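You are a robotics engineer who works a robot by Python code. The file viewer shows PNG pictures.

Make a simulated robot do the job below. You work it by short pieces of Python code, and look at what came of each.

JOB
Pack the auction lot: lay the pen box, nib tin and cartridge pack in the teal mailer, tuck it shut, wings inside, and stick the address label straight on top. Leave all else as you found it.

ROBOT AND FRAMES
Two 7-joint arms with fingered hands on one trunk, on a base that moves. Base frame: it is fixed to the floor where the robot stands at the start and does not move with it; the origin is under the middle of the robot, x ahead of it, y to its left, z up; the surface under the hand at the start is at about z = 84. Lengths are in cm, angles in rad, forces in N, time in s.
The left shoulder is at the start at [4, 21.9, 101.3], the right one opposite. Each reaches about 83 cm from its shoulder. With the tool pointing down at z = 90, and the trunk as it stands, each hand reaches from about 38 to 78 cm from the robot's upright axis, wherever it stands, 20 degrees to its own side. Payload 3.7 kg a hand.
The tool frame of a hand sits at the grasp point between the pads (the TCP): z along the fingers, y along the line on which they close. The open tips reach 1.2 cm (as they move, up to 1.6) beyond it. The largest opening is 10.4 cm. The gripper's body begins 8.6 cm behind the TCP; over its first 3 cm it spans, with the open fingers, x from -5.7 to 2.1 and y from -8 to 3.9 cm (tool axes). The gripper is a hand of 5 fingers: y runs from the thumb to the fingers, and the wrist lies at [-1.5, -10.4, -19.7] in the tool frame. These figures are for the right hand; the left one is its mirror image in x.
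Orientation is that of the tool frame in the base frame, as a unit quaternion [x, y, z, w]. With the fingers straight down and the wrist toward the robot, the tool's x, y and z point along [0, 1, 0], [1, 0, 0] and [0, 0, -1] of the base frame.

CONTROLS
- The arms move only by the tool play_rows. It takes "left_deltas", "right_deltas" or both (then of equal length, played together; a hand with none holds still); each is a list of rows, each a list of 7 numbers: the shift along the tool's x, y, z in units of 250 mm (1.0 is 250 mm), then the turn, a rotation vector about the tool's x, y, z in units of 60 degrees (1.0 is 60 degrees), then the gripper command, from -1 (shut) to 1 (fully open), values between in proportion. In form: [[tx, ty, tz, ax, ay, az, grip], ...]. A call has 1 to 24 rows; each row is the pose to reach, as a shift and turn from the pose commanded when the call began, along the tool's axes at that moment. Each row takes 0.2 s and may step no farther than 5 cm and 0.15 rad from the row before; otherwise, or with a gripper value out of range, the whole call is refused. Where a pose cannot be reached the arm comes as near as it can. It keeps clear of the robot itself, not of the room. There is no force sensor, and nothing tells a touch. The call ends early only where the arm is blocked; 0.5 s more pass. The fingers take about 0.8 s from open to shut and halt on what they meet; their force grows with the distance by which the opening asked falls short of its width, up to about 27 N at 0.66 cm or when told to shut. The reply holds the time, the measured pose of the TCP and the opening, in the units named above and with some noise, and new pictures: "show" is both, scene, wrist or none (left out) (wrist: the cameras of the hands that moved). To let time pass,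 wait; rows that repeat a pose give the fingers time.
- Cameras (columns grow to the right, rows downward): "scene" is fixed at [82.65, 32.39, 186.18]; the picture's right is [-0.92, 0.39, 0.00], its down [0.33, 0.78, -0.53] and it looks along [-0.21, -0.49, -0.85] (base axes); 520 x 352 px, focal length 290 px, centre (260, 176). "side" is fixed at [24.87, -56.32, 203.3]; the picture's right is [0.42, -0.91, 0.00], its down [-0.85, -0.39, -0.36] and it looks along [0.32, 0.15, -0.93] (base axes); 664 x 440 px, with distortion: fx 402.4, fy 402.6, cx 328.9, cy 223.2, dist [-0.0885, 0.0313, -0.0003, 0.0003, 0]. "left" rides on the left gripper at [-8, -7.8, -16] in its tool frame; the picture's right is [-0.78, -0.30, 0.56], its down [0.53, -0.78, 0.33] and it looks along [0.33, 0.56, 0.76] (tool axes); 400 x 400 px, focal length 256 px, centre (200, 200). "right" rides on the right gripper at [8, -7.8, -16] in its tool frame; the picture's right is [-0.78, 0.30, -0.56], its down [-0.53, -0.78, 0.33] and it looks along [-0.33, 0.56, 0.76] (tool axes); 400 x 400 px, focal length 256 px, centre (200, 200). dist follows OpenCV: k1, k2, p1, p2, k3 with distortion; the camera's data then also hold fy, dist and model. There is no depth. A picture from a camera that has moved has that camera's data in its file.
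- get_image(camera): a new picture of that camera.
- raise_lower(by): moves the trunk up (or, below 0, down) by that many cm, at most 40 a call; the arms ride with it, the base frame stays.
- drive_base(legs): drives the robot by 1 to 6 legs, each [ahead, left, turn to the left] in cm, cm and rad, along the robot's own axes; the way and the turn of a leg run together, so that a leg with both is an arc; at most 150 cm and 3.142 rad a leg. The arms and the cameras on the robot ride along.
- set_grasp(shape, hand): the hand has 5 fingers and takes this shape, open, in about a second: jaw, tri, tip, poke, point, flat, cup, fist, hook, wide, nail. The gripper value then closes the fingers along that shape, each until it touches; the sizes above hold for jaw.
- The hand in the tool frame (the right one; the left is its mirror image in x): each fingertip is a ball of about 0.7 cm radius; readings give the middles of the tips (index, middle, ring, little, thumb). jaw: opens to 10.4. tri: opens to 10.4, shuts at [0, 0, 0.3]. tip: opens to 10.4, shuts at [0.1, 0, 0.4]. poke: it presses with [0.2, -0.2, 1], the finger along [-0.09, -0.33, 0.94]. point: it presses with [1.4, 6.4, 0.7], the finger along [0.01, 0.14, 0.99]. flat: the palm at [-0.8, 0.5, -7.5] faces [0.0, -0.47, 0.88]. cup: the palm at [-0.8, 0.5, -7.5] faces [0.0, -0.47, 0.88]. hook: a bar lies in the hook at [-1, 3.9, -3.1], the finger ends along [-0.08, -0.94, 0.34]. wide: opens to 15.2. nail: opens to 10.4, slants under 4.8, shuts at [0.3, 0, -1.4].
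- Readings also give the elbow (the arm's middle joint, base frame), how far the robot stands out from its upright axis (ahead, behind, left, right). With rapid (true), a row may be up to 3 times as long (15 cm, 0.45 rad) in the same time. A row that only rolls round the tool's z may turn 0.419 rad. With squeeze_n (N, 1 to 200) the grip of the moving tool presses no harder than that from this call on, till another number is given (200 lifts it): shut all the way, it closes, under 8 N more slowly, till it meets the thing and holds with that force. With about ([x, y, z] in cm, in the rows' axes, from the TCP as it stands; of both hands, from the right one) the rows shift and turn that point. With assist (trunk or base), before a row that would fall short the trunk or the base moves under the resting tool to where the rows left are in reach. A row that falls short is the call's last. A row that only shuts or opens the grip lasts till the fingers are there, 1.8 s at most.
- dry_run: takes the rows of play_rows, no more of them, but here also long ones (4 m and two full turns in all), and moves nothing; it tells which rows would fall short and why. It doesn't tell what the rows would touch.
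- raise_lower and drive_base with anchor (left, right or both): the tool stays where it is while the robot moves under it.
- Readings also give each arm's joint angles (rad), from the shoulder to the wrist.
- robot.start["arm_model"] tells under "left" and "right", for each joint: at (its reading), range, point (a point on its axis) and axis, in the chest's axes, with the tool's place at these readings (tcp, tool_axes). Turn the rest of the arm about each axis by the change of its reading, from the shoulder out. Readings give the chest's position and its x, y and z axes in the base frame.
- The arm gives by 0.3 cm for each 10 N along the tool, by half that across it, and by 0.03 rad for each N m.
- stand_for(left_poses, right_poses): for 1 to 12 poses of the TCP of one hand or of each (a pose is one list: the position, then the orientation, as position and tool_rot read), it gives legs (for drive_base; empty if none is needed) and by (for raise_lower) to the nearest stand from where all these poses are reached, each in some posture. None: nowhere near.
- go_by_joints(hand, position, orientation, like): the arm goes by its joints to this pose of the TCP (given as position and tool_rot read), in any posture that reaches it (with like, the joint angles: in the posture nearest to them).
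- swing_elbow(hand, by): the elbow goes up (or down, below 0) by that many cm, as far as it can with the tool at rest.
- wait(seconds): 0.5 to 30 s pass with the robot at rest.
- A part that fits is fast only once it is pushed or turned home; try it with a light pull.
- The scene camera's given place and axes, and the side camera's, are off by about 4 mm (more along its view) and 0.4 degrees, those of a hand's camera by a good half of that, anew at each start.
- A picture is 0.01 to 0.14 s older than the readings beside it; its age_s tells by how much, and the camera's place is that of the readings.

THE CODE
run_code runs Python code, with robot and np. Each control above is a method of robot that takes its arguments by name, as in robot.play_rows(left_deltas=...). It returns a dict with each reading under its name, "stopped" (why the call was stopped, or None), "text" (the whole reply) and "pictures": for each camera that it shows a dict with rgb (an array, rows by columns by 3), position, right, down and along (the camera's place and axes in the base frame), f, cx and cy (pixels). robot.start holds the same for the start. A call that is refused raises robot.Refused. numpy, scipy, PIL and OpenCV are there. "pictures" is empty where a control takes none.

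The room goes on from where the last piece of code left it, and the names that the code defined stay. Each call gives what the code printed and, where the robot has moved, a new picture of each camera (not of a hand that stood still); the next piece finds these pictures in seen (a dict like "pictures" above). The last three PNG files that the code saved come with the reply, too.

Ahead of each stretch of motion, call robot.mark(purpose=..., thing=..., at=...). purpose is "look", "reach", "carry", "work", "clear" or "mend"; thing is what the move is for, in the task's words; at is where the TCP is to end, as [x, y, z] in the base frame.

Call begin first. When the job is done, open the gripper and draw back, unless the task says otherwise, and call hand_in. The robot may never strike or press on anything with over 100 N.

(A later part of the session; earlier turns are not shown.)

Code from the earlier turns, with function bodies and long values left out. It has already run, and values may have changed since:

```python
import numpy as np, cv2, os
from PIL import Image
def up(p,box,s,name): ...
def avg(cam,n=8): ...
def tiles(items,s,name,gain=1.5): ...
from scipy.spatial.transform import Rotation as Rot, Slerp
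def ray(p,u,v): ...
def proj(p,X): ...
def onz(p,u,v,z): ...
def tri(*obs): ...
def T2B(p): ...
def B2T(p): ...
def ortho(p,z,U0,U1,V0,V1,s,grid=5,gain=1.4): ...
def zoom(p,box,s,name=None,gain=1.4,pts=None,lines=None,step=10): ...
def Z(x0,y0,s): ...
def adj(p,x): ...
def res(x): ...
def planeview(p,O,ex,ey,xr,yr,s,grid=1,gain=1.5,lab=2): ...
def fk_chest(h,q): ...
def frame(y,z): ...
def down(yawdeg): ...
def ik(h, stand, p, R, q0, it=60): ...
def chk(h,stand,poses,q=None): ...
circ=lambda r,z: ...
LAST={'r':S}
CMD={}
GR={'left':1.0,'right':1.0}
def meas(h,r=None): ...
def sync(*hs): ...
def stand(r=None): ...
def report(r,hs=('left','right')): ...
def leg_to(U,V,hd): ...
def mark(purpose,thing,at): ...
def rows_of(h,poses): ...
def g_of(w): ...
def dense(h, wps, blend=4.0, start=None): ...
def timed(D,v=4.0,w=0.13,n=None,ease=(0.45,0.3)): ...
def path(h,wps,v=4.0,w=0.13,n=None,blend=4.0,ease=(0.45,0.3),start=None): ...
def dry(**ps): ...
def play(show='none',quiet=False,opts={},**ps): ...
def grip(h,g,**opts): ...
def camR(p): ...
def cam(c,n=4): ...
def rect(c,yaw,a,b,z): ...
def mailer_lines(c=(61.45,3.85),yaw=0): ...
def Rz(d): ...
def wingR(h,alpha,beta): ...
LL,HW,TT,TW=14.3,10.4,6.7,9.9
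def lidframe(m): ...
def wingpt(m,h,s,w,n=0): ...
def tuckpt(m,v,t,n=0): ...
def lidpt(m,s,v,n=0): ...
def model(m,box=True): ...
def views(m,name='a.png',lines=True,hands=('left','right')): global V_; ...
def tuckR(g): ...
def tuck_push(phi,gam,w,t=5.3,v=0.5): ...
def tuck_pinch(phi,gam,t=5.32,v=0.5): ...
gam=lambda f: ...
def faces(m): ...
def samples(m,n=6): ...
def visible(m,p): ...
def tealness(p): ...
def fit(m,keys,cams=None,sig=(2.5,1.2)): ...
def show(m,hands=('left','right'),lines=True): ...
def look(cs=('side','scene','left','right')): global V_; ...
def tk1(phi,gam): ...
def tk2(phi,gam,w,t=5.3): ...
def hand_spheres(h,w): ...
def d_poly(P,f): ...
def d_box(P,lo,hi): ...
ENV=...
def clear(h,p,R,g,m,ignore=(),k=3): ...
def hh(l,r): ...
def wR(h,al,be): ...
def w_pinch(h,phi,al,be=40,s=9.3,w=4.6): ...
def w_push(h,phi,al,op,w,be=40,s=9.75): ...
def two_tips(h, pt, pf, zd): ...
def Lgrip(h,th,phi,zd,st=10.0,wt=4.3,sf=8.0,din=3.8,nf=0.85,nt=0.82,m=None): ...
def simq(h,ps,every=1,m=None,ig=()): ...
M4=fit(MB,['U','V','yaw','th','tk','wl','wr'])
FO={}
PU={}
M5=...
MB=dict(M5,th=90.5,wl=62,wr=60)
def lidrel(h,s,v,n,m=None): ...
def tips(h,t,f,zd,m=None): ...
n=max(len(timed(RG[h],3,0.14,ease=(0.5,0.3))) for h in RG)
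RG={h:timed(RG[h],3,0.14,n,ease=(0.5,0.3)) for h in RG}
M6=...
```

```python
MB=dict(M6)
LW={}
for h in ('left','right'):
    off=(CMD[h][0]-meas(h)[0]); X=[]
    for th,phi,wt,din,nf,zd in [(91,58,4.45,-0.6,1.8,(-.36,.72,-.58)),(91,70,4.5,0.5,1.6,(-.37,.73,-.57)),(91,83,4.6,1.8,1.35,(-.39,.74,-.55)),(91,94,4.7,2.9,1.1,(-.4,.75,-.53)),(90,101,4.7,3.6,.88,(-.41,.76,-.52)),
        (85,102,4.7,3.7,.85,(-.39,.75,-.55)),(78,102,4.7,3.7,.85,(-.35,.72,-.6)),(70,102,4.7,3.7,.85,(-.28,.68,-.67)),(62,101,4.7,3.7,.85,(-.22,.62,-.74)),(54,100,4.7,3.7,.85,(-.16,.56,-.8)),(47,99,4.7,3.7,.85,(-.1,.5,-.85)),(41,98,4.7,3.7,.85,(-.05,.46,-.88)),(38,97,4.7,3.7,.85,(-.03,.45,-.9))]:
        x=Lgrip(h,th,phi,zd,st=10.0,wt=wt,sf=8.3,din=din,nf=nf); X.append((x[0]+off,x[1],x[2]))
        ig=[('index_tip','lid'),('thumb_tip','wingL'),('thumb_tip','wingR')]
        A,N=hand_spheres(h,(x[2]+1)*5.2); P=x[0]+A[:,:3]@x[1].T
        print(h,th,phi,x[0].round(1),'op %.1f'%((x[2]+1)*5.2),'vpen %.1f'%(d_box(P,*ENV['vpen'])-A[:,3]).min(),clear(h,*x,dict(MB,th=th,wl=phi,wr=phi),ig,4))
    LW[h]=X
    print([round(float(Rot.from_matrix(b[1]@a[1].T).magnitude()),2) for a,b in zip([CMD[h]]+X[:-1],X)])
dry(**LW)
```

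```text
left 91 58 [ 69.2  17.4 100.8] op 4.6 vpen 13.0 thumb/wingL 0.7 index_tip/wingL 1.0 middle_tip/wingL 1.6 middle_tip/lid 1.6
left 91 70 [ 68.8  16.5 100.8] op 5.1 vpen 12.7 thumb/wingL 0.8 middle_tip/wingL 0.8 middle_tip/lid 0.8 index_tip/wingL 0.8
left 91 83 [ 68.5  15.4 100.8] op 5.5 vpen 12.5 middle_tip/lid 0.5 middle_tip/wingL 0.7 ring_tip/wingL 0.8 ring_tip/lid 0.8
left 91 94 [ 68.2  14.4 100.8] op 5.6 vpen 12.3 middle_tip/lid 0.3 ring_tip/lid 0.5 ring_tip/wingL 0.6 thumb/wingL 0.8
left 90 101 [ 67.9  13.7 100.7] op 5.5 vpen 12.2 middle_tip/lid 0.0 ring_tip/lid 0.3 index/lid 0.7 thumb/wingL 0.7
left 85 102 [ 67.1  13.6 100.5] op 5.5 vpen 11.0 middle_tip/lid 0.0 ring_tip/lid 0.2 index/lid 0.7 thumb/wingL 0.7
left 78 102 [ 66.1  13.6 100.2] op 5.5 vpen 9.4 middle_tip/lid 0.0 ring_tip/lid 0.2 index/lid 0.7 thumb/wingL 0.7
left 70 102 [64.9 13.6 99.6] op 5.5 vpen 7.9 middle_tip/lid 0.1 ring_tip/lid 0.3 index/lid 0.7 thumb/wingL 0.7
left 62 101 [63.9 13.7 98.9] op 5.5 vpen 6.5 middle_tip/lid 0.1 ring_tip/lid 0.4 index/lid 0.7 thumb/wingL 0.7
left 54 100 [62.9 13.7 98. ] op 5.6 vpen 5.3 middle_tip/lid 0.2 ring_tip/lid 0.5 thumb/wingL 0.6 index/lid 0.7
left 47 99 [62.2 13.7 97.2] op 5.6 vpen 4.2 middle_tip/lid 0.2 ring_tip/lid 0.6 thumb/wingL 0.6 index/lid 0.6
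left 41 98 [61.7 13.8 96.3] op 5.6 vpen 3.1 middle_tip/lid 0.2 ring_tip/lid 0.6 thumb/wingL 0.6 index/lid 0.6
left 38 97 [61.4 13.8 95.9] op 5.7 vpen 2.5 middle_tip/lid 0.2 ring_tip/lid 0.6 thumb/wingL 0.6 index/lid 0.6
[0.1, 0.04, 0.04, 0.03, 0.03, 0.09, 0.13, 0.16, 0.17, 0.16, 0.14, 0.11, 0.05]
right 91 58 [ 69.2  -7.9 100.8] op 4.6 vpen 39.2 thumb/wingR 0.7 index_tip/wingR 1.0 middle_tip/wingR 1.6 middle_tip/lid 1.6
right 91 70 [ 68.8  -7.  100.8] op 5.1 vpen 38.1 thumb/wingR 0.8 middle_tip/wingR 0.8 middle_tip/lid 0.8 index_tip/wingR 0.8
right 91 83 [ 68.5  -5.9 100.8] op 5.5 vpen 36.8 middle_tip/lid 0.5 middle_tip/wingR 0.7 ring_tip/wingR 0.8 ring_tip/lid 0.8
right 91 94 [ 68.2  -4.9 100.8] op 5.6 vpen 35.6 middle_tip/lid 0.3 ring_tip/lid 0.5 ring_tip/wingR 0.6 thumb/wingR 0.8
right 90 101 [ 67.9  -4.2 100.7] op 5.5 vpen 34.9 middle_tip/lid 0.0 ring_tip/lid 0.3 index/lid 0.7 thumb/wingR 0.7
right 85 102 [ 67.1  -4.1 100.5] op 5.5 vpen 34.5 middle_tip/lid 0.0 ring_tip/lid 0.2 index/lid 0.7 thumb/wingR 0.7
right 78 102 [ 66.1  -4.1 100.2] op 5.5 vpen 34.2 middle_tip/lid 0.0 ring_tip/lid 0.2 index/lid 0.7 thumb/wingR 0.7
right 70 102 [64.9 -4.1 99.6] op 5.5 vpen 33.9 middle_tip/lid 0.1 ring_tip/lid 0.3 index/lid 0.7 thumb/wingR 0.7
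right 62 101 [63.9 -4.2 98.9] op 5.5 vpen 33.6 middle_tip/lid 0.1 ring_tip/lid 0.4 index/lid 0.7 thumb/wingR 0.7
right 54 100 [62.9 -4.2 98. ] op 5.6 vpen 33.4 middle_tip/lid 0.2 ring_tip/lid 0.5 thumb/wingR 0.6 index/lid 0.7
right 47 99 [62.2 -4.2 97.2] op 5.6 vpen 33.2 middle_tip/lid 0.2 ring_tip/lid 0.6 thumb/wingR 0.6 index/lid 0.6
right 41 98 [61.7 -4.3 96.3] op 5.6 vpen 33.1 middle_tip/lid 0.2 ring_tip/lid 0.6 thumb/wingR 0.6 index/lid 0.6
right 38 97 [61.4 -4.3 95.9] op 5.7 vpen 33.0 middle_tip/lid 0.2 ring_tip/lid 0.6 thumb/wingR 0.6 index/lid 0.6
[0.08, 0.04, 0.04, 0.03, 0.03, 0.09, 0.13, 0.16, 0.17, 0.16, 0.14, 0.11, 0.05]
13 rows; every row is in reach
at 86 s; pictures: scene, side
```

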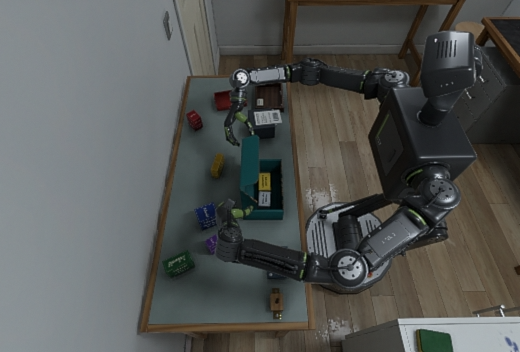

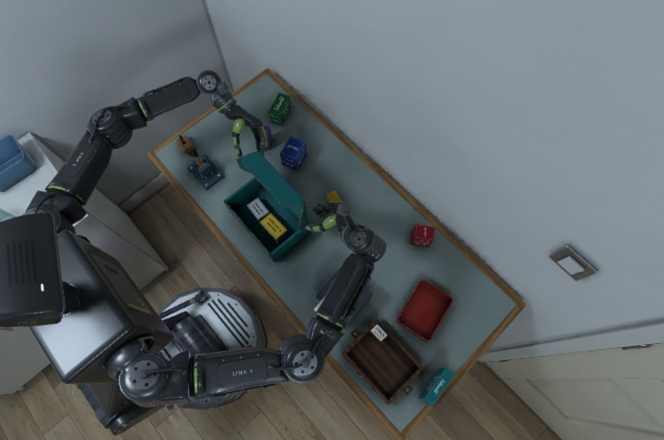

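```python
mark('work','wings',LW['right'][4][0])
r=play(**{h:LW[h][:5] for h in LW}); print(r['left_fingertips'],r['right_fingertips'])
look(); M7=fit(dict(MB,wl=99,wr=99,th=89),['U','V','yaw','th','tk','wl','wr'],sig=(3,1.2)); show(M7)
```

```text
t 87.1 stopped None stand [ 12.8   3.1   0.2 117.6]
  left [ 67.87  13.77 100.61] dp [ 0.11  0.06 -0.14] da 0.3 w 5.67 elbow [ 42.  43. 113.] q [ 1.38  0.64 -1.37  1.08  2.3  -1.19  0.24]
  right [ 67.93  -4.17 100.61] dp [-0.06 -0.19 -0.08] da 0.2 w 5.84 elbow [ 43. -34. 109.] q [ 1.24  0.56 -1.09  1.1   2.04 -1.25  0.37]
[[-0.65, 3.37, 0.42], [1.07, 3.54, 0.47], [2.85, 3.51, 0.08], [4.21, 3.67, -1.19], [0.09, -3.68, 0.29]] [[0.61, 3.49, 0.42], [-1.14, 3.51, 0.39], [-2.79, 3.57, -0.02], [-4.34, 3.68, -1.22], [-0.1, -3.73, 0.25]]
{'U': 61.47, 'V': 5.37, 'yaw': -1.2, 'th': 89.38, 'wl': 103.05, 'wr': 101.07, 'tk': 63.28} -84.7
at 87 s; pictures: scene, right, left, side, a.png, b.png
```

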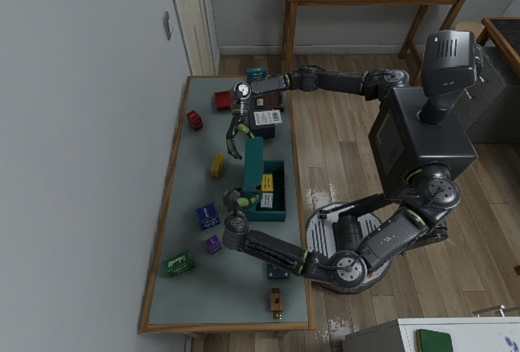

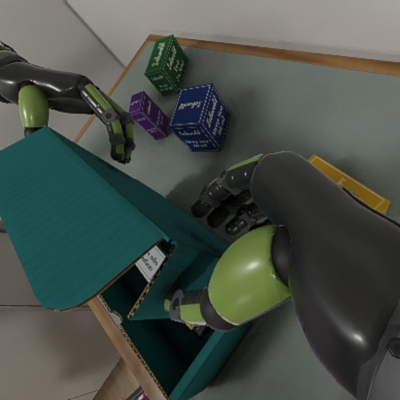

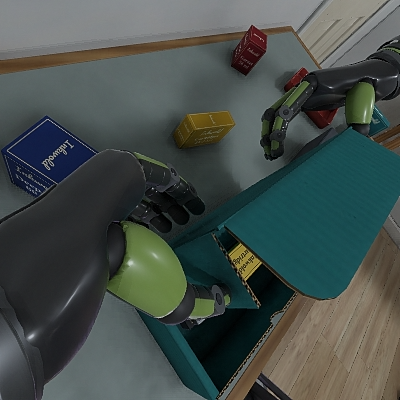

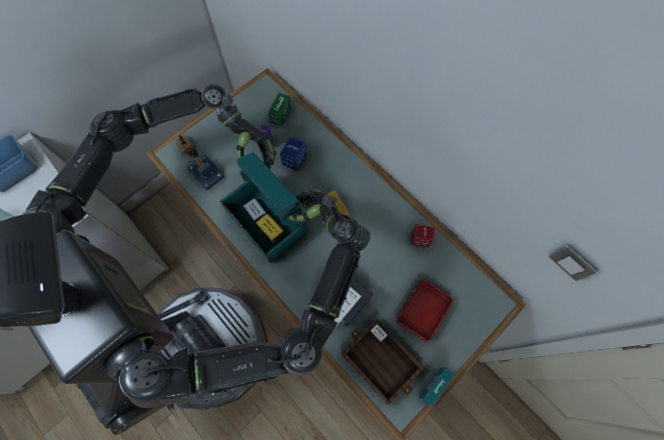

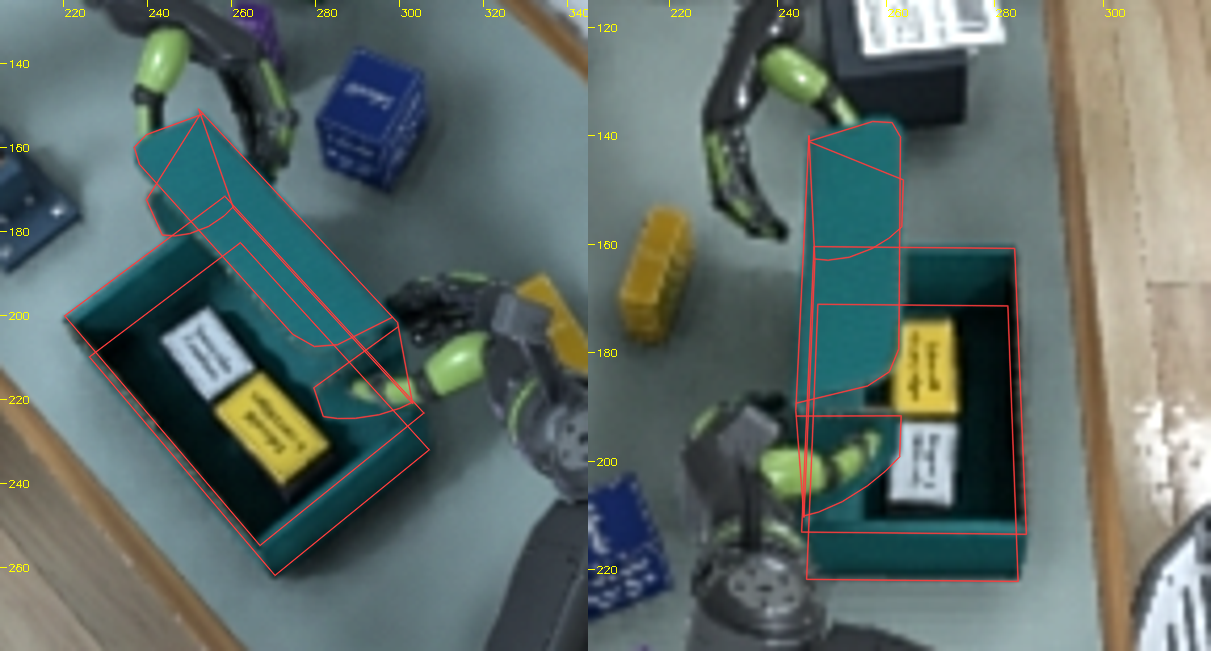

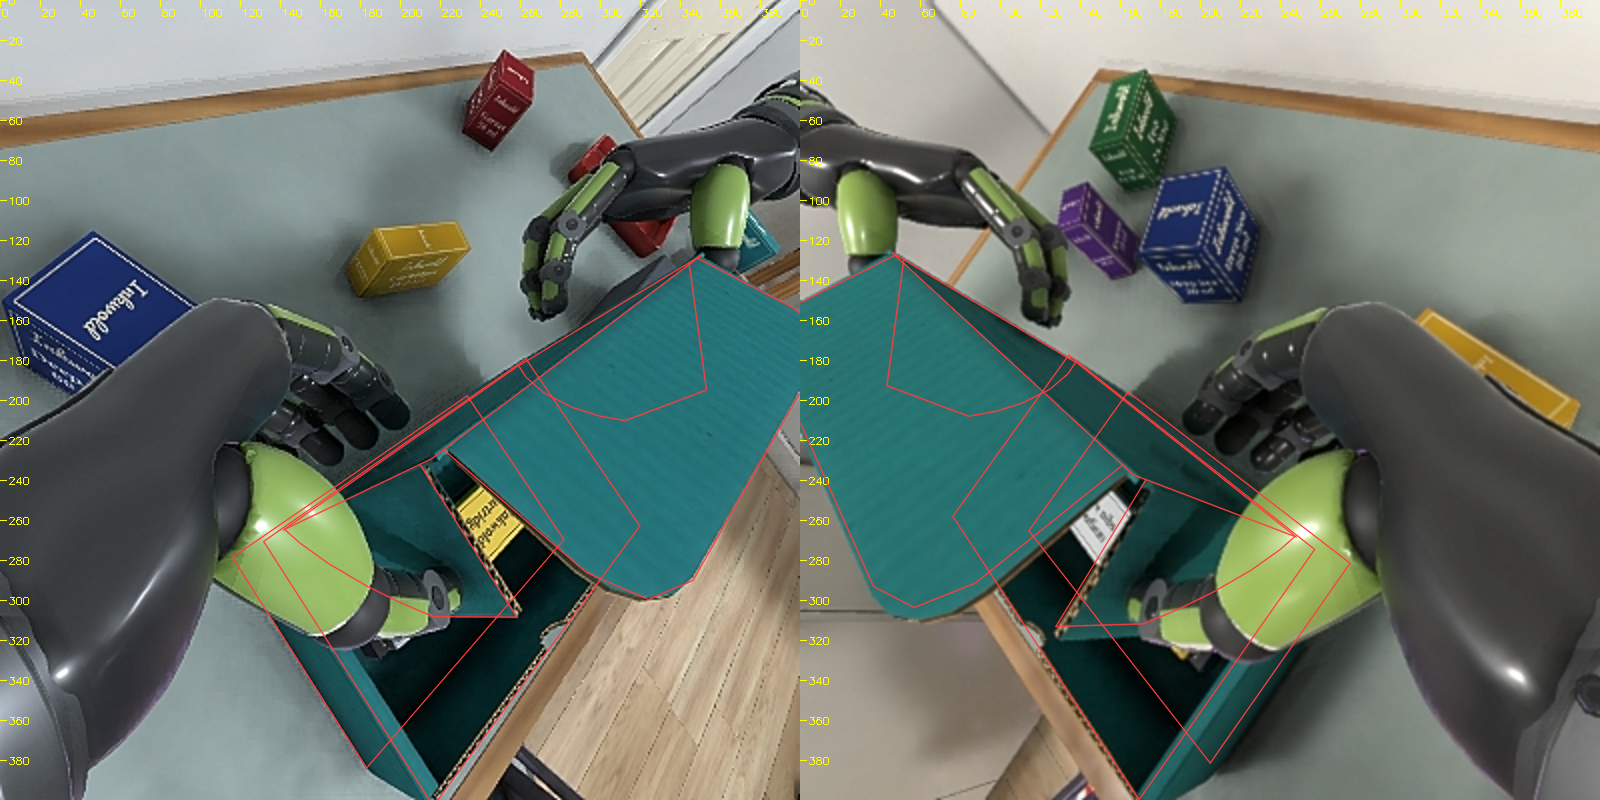

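```python
def tipsW(h,r=None):
    r=r or LAST['r']; p,R=meas(h,r); return p+np.array(r[h+'_fingertips'])@R.T
def inlid(m,h,X):
    H,es,ev,en=lidframe(m); sg=1 if h=='left' else -1; d=np.array(X)-H; return np.stack([d@es,sg*(d@ev)-HW,d@en],-1)
for h in ('left','right'): print(h,'(s, v out of crease, n)\n',inlid(M7,h,tipsW(h)))
```

```text
left (s, v out of crease, n)
 [[ 8.2  -4.04  1.59]
 [ 6.71 -3.17  1.68]
 [ 5.45 -1.86  1.85]
 [ 4.88 -0.28  2.67]
 [ 9.97 -0.36 -4.21]]
right (s, v out of crease, n)
 [[ 8.12 -3.31  2.03]
 [ 6.69 -2.29  2.08]
 [ 5.52 -1.1   2.38]
 [ 4.78  0.53  3.19]
 [10.    0.7  -3.72]]
at 87 s; pictures: none, as the robot has not moved
```

```python
L=model(M7)
a=zoom(V_['right'],(90,190,250,400),5,gain=1.8,lines=L,pts=T2B(tipsW('right'))); b=zoom(V_['left'],(150,190,310,400),5,gain=1.8,lines=L,pts=T2B(tipsW('left')))
Image.fromarray(np.hstack([a,b])).save('a.png')
zoom(V_['scene'],(230,125,295,230),10,'b.png',gain=2,lines=L,pts=T2B(np.vstack([tipsW('left'),tipsW('right')])))
zoom(V_['side'],(210,135,325,275),8,'c.png',gain=2,lines=L,pts=T2B(np.vstack([tipsW('left'),tipsW('right')])))
```

```text
at 87 s; pictures: a.png, b.png, c.png
```

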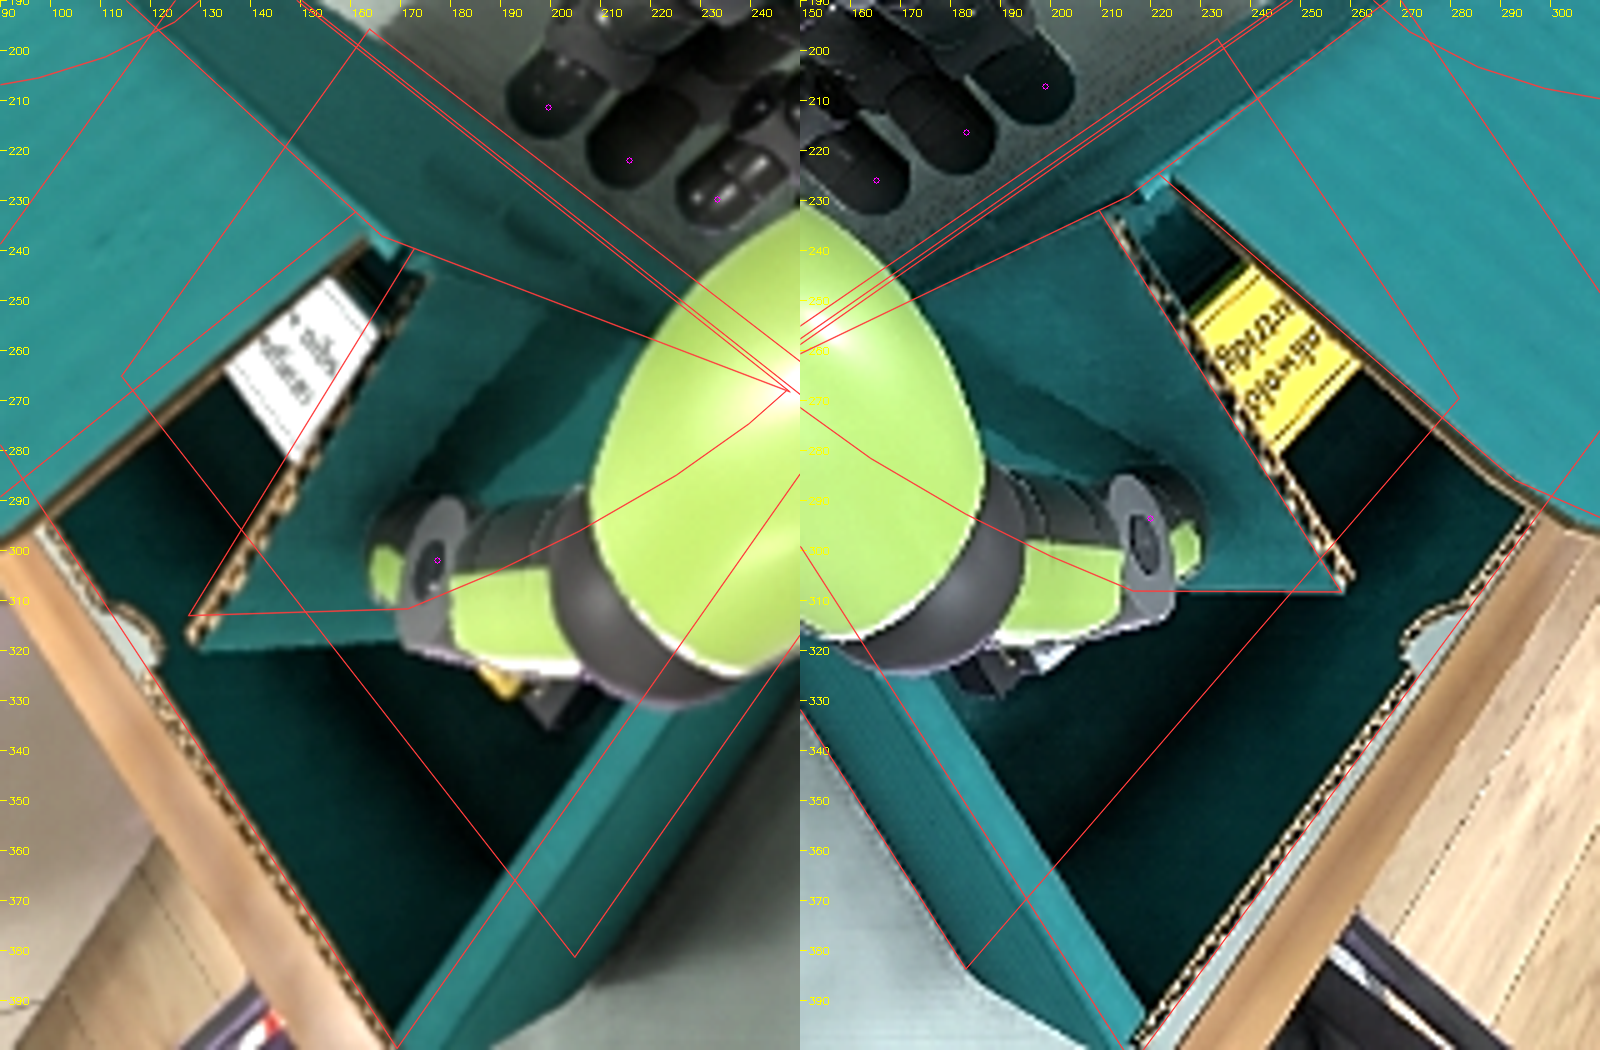

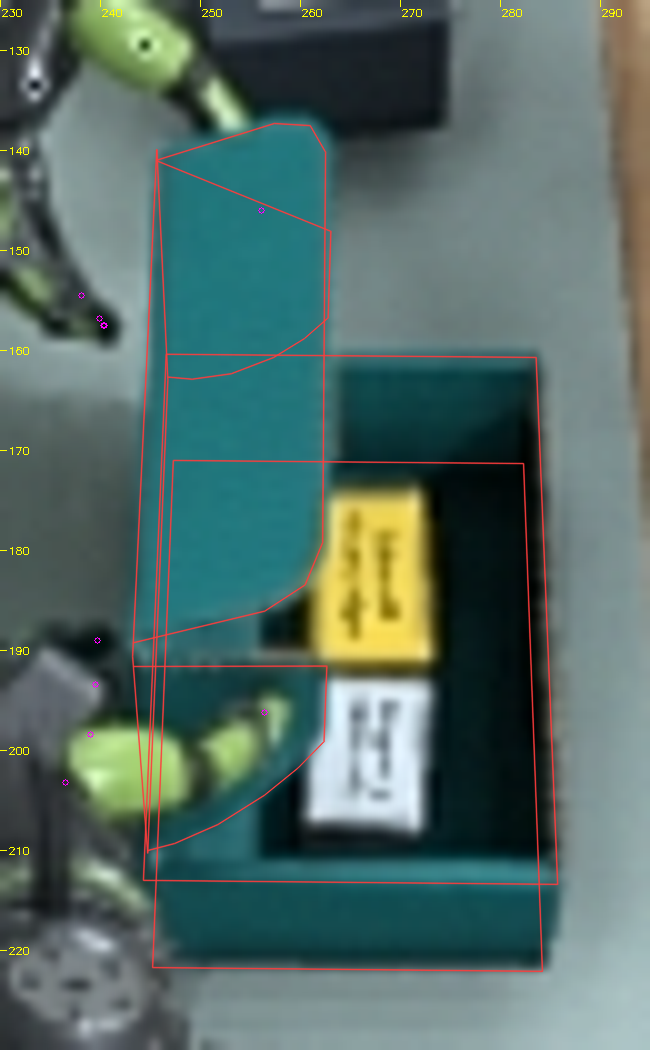

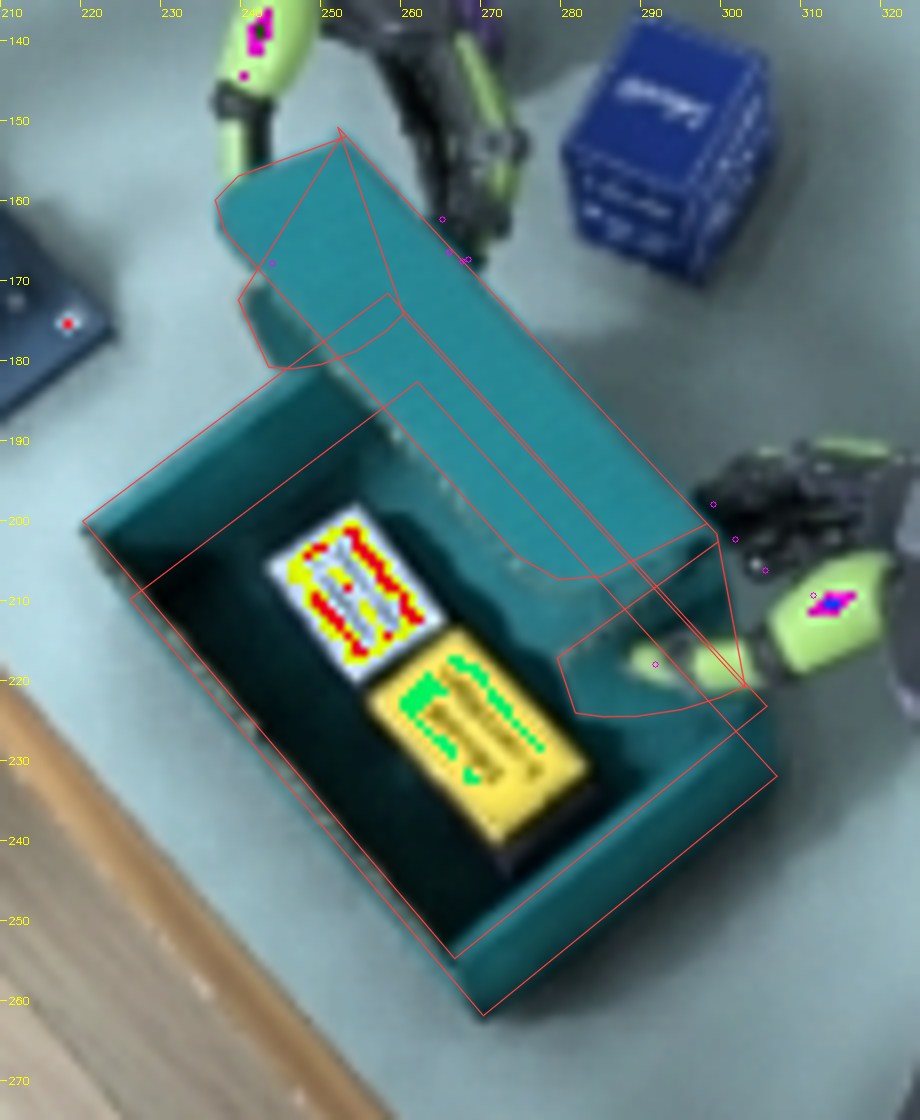

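```python
MB=dict(M7,V=5.15,wl=103,wr=99)
ZD=lambda th:[np.interp(th,[38,54,70,90],v) for v in ([-.1,-.18,-.28,-.41],[.42,.55,.68,.76],[-.9,-.8,-.67,-.52])]
TH={'left':np.array([10,-0.2,-4.2]),'right':np.array([10,0.3,-3.8])}
FI={'left':np.array([8.1,-3.8,0.85]),'right':np.array([8.1,-3.3,0.85])}
OFF={h:CMD[h][0]-meas(h)[0] for h in CMD}
def Lg(h,th,ds=0,dn=0,m=None):
    x=tips(h,TH[h]+[ds,0,0],FI[h]+[ds,0,dn],ZD(th),dict(m or MB,th=th)); return (x[0]+OFF[h],x[1],x[2])
LW={h:[Lg(h,th,ds,dn) for th,ds,dn in [(89,-.05,.3),(86,-.2,0),(81,-.3,0),(76,-.3,0),(71,-.3,0),(68,-.3,0)]] for h in ('left','right')}
for h in LW: print([round(float(Rot.from_matrix(b[1]@a[1].T).magnitude()),2) for a,b in zip([CMD[h]]+LW[h][:-1],LW[h])],[round((x[2]+1)*5.2,1) for x in LW[h]])
mark('work','lid',LW['right'][-1][0])
if dry(**LW):
    r=play(**LW); print(r['left_fingertips'],r['right_fingertips'])
    look(); M8=fit(dict(MB,th=70),['U','V','yaw','th','tk','wl','wr'],sig=(4,2.5,1.2)); show(M8)
    for h in ('left','right'): print(h,inlid(M8,h,tipsW(h))[[0,1,4]].round(1).tolist())
```

```text
[0.06, 0.05, 0.1, 0.1, 0.1, 0.06] [np.float64(5.3), np.float64(5.1), np.float64(5.1), np.float64(5.1), np.float64(5.1), np.float64(5.1)]
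[0.06, 0.05, 0.09, 0.09, 0.09, 0.06] [np.float64(5.0), np.float64(4.8), np.float64(4.8), np.float64(4.8), np.float64(4.8), np.float64(4.8)]
6 rows; every row is in reach
t 89.2 stopped None stand [ 12.7   3.3   0.2 117.4]
  left [64.28 13.85 99.37] dp [0.04 0.02 0.06] da 0.2 w 5.2 elbow [ 39.  47. 113.] q [ 1.34  0.84 -1.37  1.48  2.13 -0.91  0.13]
  right [64.14 -4.06 99.36] dp [-0.1  -0.06  0.04] da 0.1 w 5.03 elbow [ 40. -39. 109.] q [ 1.18  0.74 -1.12  1.51  1.88 -1.01  0.31]
[[-0.61, 3.35, 0.39], [1.11, 3.33, 0.43], [2.78, 3.31, 0.06], [4.19, 3.48, -1.2], [0.08, -3.5, 0.35]] [[0.64, 3.06, 0.41], [-1.06, 3.04, 0.37], [-2.76, 3.12, -0.01], [-4.22, 3.27, -1.21], [-0.06, -3.47, 0.25]]
{'U': 60.58, 'V': 5.45, 'yaw': -1.45, 'th': 75.72, 'wl': 100.58, 'wr': 97.22, 'tk': 62.28} -69.0
left [[7.8, -4.2, 0.7], [6.5, -3.1, 0.9], [9.1, -0.3, -4.9]]
right [[7.7, -3.2, 0.6], [6.5, -2.1, 0.9], [9.1, 0.8, -4.4]]
at 90 s; pictures: scene, right, left, side, a.png, b.png
```

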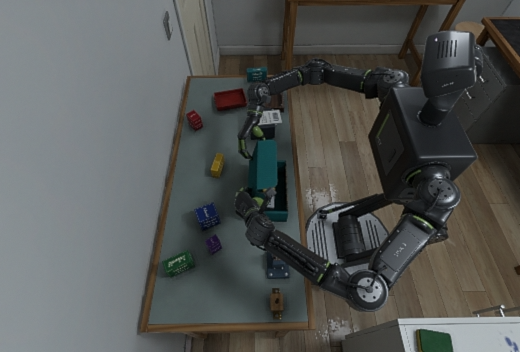

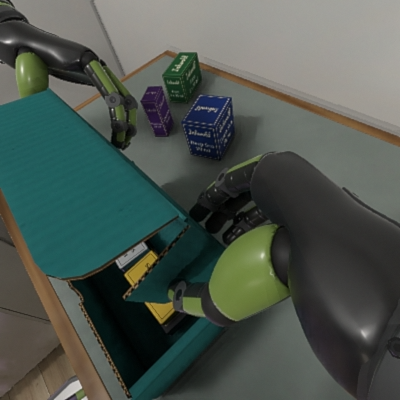

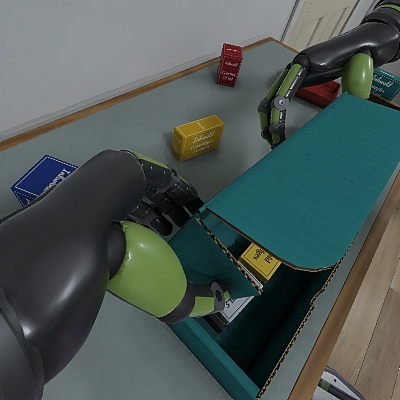

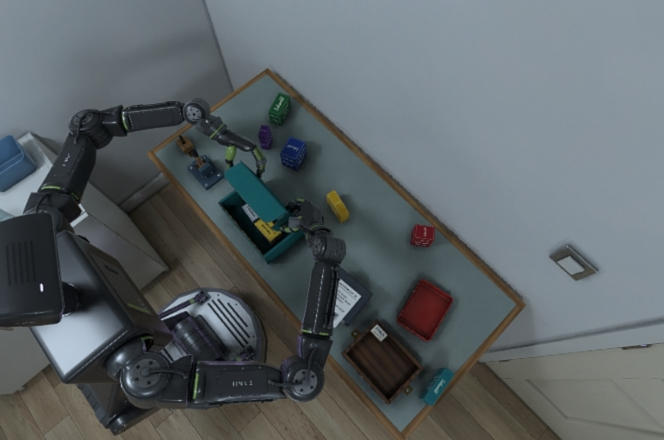

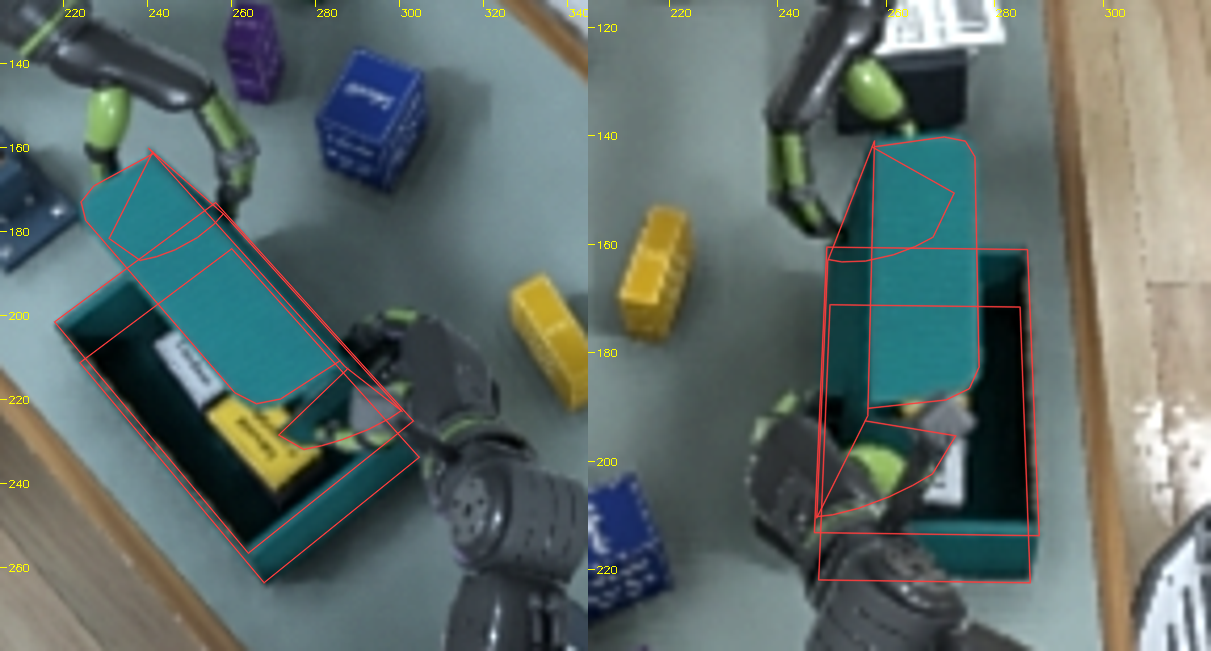

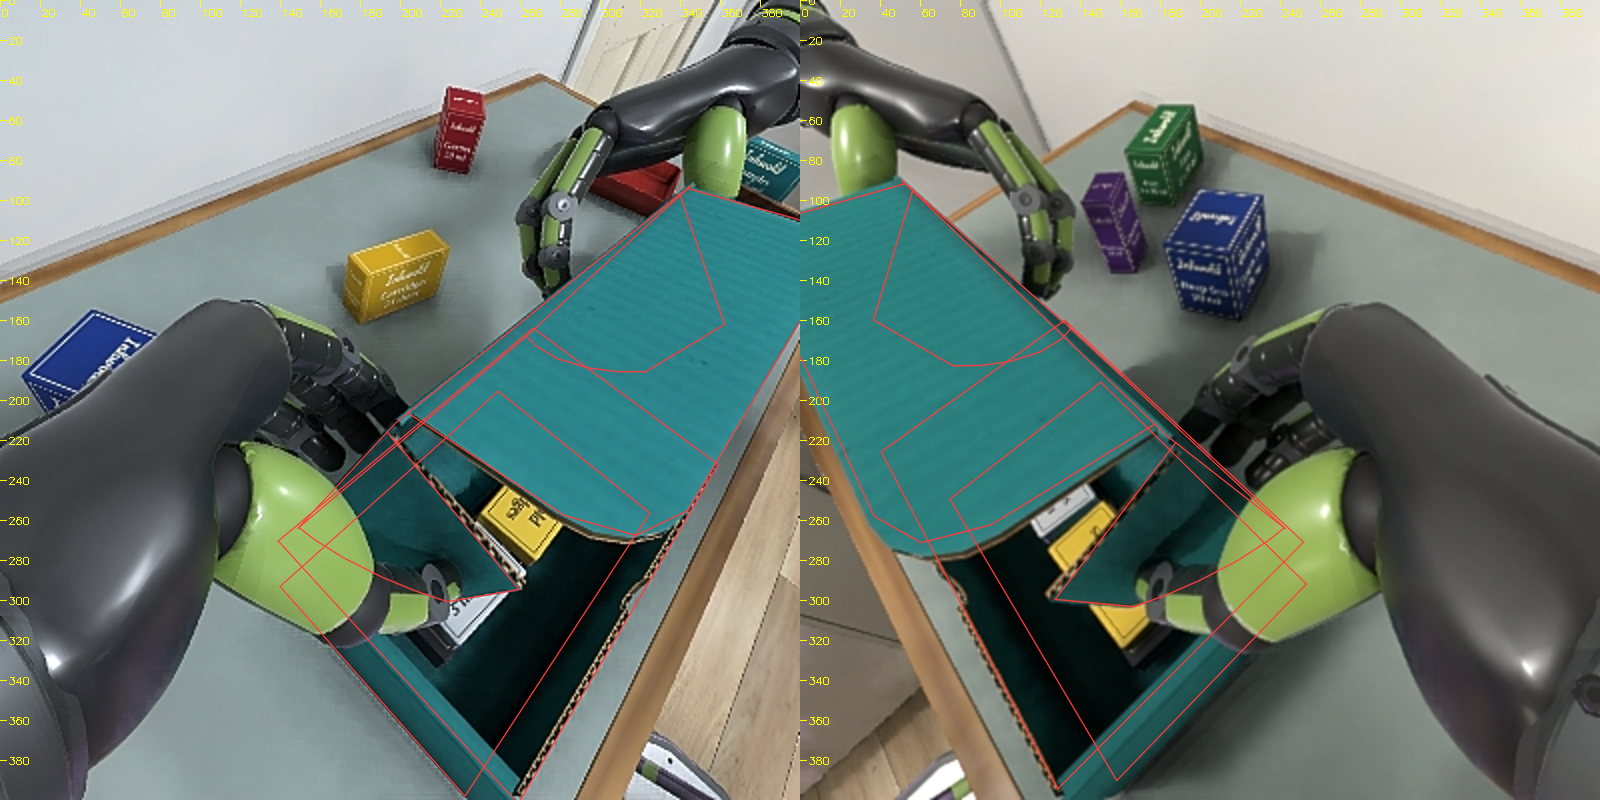

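```python
MB=dict(M8,V=5.3)
for h in ('left','right'):
    I=inlid(MB,h,tipsW(h)); print(h,I[[0,4]])
TH={'left':np.array([9.2,-0.15,-4.8]),'right':np.array([9.2,0.4,-4.4])}
FI={'left':np.array([7.8,-4.0,0.72]),'right':np.array([7.7,-3.4,0.68])}
ZD=lambda th:[np.interp(th,[38,54,76,90],v) for v in ([-.12,-.18,-.27,-.41],[.42,.55,.68,.76],[-.9,-.8,-.68,-.52])]
LW={h:[Lg(h,th,ds,0) for th,ds in [(73,-.1),(68,-.2),(62,-.25),(56,-.25),(50,-.25),(45,-.25),(42,-.25)]] for h in ('left','right')}
for h in LW:
    print([round(float(Rot.from_matrix(b[1]@a[1].T).magnitude()),2) for a,b in zip([CMD[h]]+LW[h][:-1],LW[h])],[round(float(x[2]+1)*5.2,1) for x in LW[h]],CMD[h][0],LW[h][0][0])
vp=lambda x:(lambda A:(d_box(x[0]+A[:,:3]@x[1].T,*ENV['vpen'])-A[:,3]).min())(hand_spheres('left',(x[2]+1)*5.2)[0])
print([round(float(vp(x)),1) for x in LW['left']], clear('right',*LW['right'][-1],None))
if dry(**LW) and min(vp(x) for x in LW['left'])>2.8:
    mark('work','lid',LW['right'][-1][0])
    r=play(**LW); print(r['left_fingertips'],r['right_fingertips'])
    look(); M9=fit(dict(MB,th=47,U=60.2),['U','V','yaw','th','tk','wl','wr'],sig=(4,2.5,1.2)); show(M9)
    for h in ('left','right'): print(h,inlid(M9,h,tipsW(h))[[0,1,4]].round(1).tolist())
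```

```text
left [[ 7.79 -4.03  0.69]
 [ 9.07 -0.19 -4.88]]
right [[ 7.74 -3.38  0.63]
 [ 9.11  0.6  -4.42]]
[0.03, 0.09, 0.1, 0.1, 0.1, 0.08, 0.05] [5.5, 5.5, 5.5, 5.5, 5.5, 5.5, 5.5] [64.25 13.83 99.31] [63.82 13.88 99.26]
[0.02, 0.09, 0.1, 0.1, 0.1, 0.08, 0.05] [5.1, 5.1, 5.1, 5.1, 5.1, 5.1, 5.1] [64.24 -4.   99.32] [63.73 -3.88 99.21]
[8.2, 7.0, 5.8, 4.6, 3.4, 2.4, 1.8] thumb_tip/table 9.7 thumb/table 10.4 wrist/disp 10.9
7 rows; every row is in reach
at 90 s; pictures: scene, side
```

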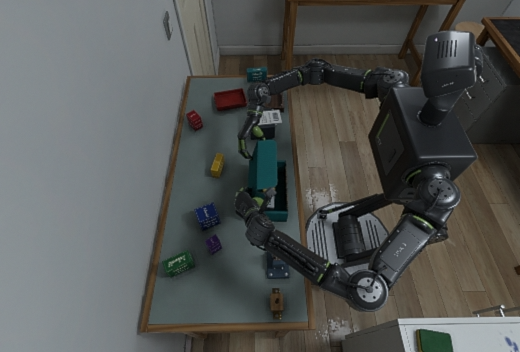

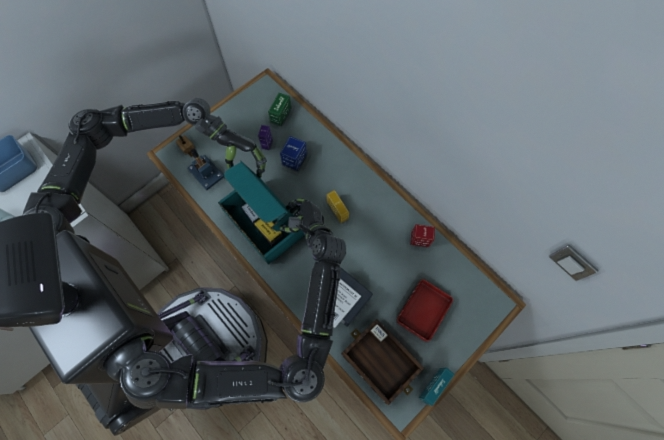

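```python
def Lg2(h,th,ds):
    k=np.clip((74-th)/30,0,1); f=FI[h]+k*(np.array([-0.7,-2.1,0]) if h=='left' else np.array([0,-1.9,0]))
    zd=[np.interp(th,[38,54,76],v) for v in ([-.12,-.18,-.27],[.3,.48,.68],[-.95,-.85,-.68])]
    x=tips(h,TH[h]+[ds,0,0],f+[ds,0,0],zd,dict(MB,th=th)); return (x[0]+OFF[h],x[1],x[2])
LW={h:[Lg2(h,th,ds) for th,ds in [(73,-.1),(68,-.2),(62,-.25),(56,-.25),(50,-.25),(45,-.25),(42,-.25)]] for h in ('left','right')}
for h in LW:
    print([round(float(Rot.from_matrix(b[1]@a[1].T).magnitude()),2) for a,b in zip([CMD[h]]+LW[h][:-1],LW[h])],[round(float(x[2]+1)*5.2,1) for x in LW[h]])
    print(clear(h,*LW[h][-1],dict(MB,th=42,wl=100,wr=98),[('index_tip','lid'),('thumb_tip','wingL'),('thumb_tip','wingR')],5))
print([round(float(vp(x)),1) for x in LW['left']],'hh',hh(LW['left'][-1],LW['right'][-1]))
if dry(**LW) and min(vp(x) for x in LW['left'])>3.2:
    mark('work','lid',LW['right'][-1][0])
    r=play(**LW); print(r['left_fingertips'],r['right_fingertips'])
    look(); M9=fit(dict(MB,th=47,U=60.2),['U','V','yaw','th','tk','wl','wr'],sig=(4,2.5,1.2)); show(M9)
    for h in ('left','right'): print(h,inlid(M9,h,tipsW(h))[[0,1,4]].round(1).tolist())
```

```text
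[0.04, 0.1, 0.11, 0.11, 0.1, 0.08, 0.05] [5.5, 5.8, 6.1, 6.4, 6.7, 7.0, 7.0]
thumb/wingL 0.2 middle_tip/lid 0.3 index/lid 0.5 thumb/lid 0.8 ring_tip/lid 0.9
[0.03, 0.11, 0.13, 0.12, 0.11, 0.09, 0.05] [5.2, 5.4, 5.6, 5.9, 6.1, 6.4, 6.4]
middle_tip/lid 0.4 thumb/wingR 0.5 index/lid 0.6 ring_tip/lid 1.0 middle/lid 1.1
[8.4, 7.9, 7.3, 6.8, 6.2, 5.5, 4.9] hh 7.693351355030036
7 rows; every row is in reach
t 91.5 stopped None stand [ 12.6   3.1   0.2 117.2]
  left [61.11 13.02 95.89] dp [0.15 0.17 0.12] da 0.1 w 7.2 elbow [ 35.  50. 111.] q [ 1.25  0.96 -1.39  1.82  1.83 -0.6  -0.14]
  right [60.8  -2.98 96.2 ] dp [ 0.16 -0.19  0.16] da 0.4 w 6.11 elbow [ 36. -42. 107.] q [ 1.05  0.87 -1.14  1.86  1.6  -0.67  0.01]
[[-0.55, 4.3, 0.41], [1.12, 4.19, 0.41], [2.78, 4.15, 0.13], [4.34, 4.38, -1.34], [-0.01, -4.5, 0.26]] [[0.49, 4.07, 0.43], [-1.07, 3.62, 0.41], [-2.74, 3.47, 0.05], [-4.18, 3.57, -1.19], [0.0, -3.68, 0.34]]
{'U': 60.84, 'V': 5.95, 'yaw': -1.7, 'th': 52.14, 'wl': 104.49, 'wr': 98.49, 'tk': 30.28} -28.5
left [[7.1, -6.7, -0.4], [5.9, -5.6, 0.1], [8.5, -0.5, -6.5]]
right [[7.5, -4.8, -0.4], [6.4, -3.6, -0.0], [8.2, 0.9, -5.6]]
at 92 s; pictures: scene, right, left, side, a.png, b.png
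```

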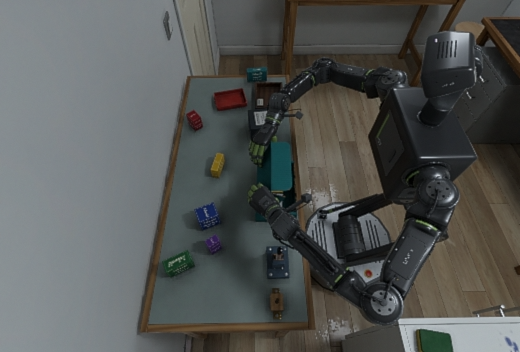

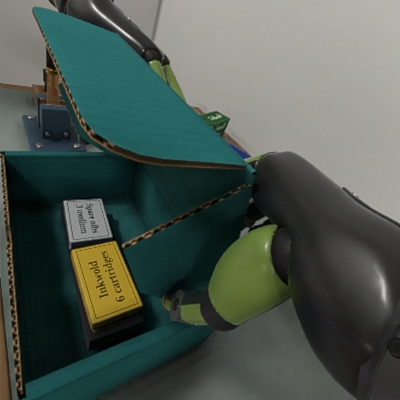

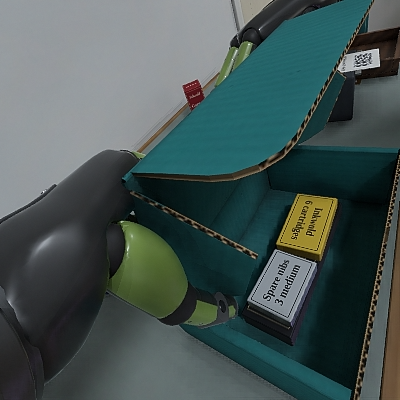

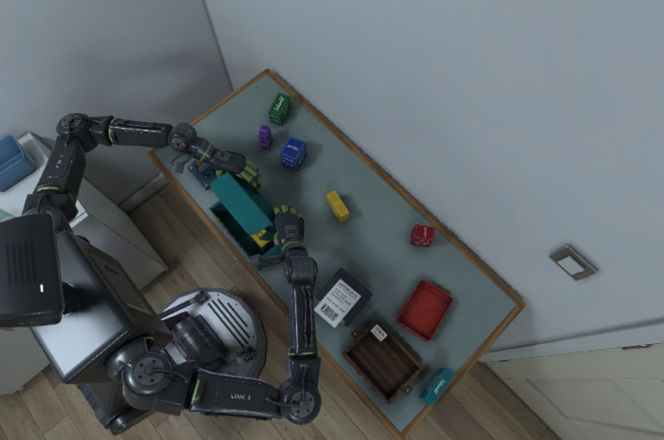

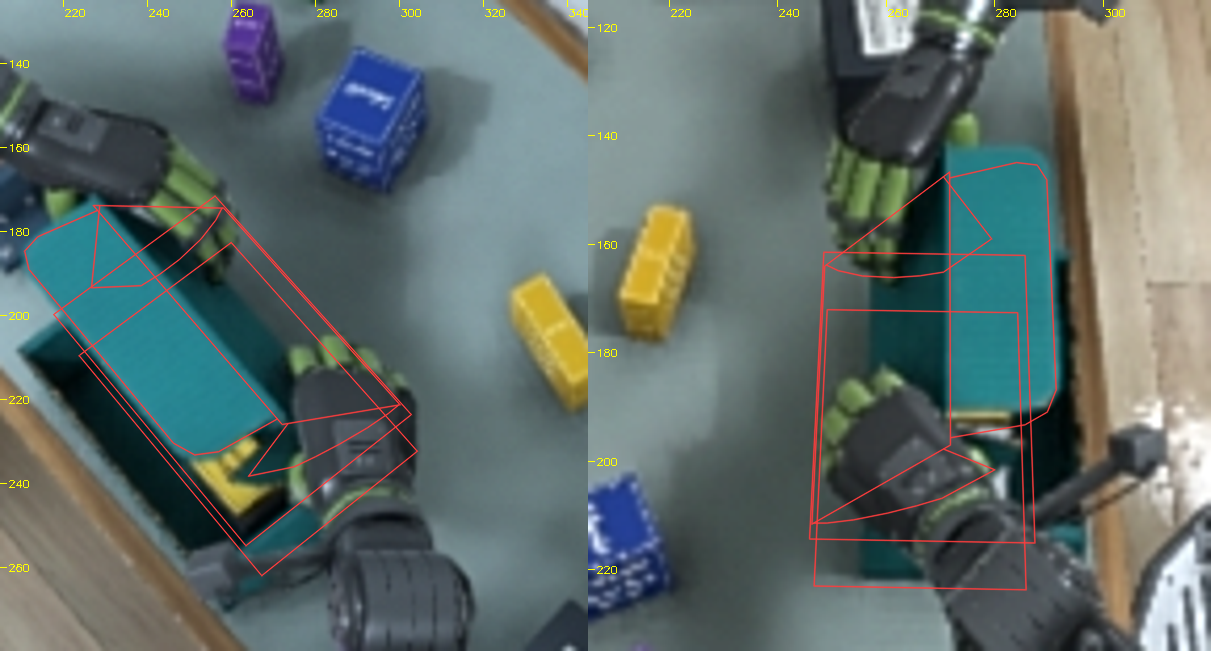

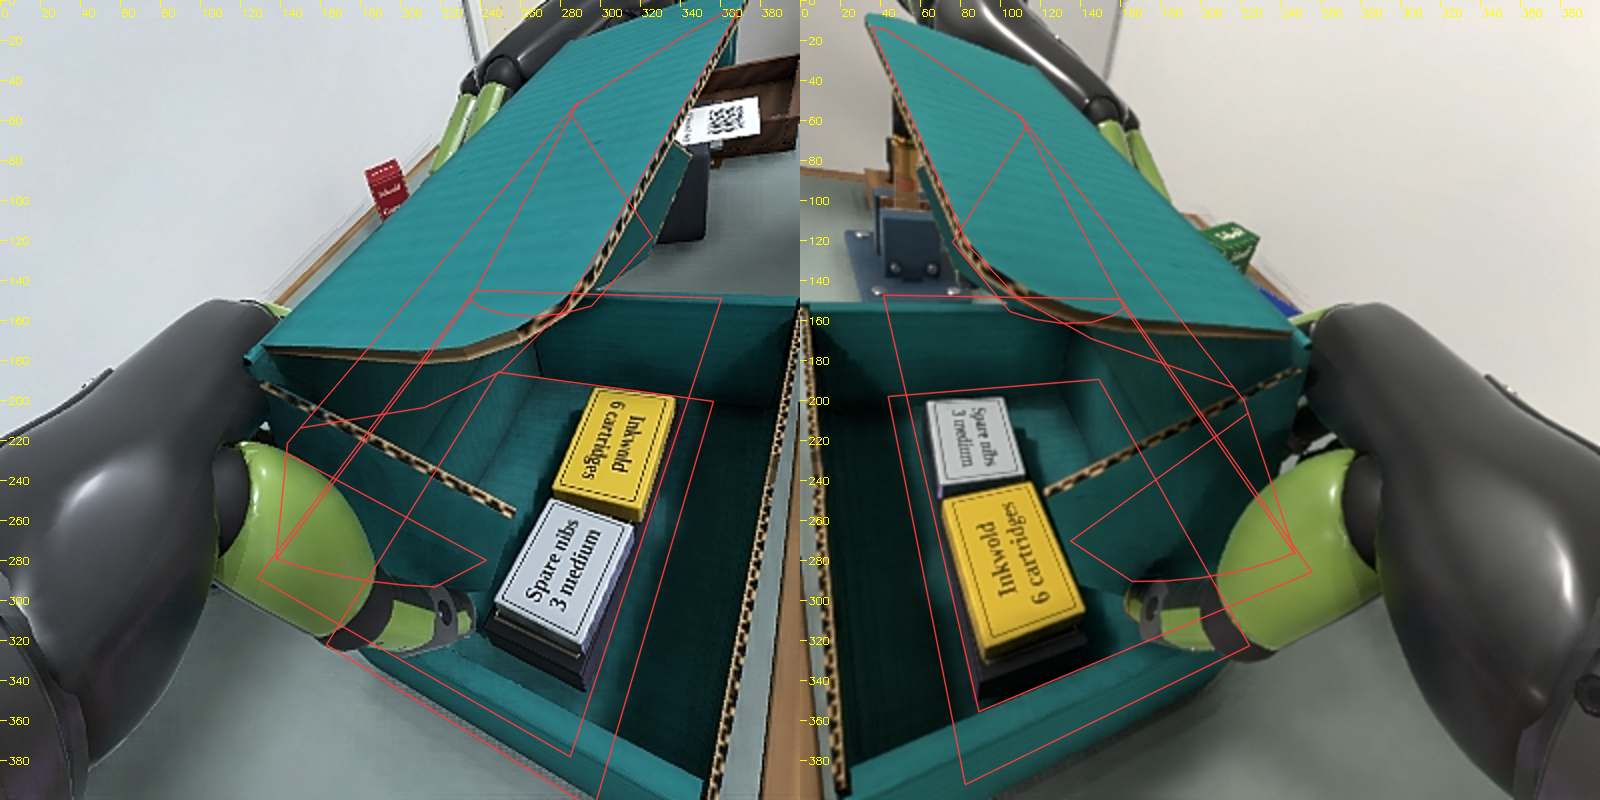

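```python
M9=fit(dict(MB,th=68,U=57.0,V=5.2,yaw=-1,tk=63),['U','V','yaw','th','tk','wl','wr'],sig=(4,2.5,1.2)); show(M9)
for h in ('left','right'): print(h,inlid(M9,h,tipsW(h)).round(1).tolist(), tipsW(h)[4])
```

```text
{'U': 57.53, 'V': 5.29, 'yaw': -1.29, 'th': 69.5, 'wl': 98.53, 'wr': 100.6, 'tk': 66.4} -80.0
left [[5.5, -6.0, 0.6], [4.5, -4.9, 1.4], [3.8, -3.8, 2.5], [4.2, -2.4, 4.0], [4.9, 0.3, -5.6]] [58.1  15.98 94.32]
right [[5.9, -5.5, 0.5], [5.0, -4.3, 1.1], [4.3, -3.1, 2.1], [4.5, -1.8, 3.5], [5.0, 0.2, -4.8]] [58.38 -5.31 94.66]
at 92 s; pictures: a.png, b.png
```

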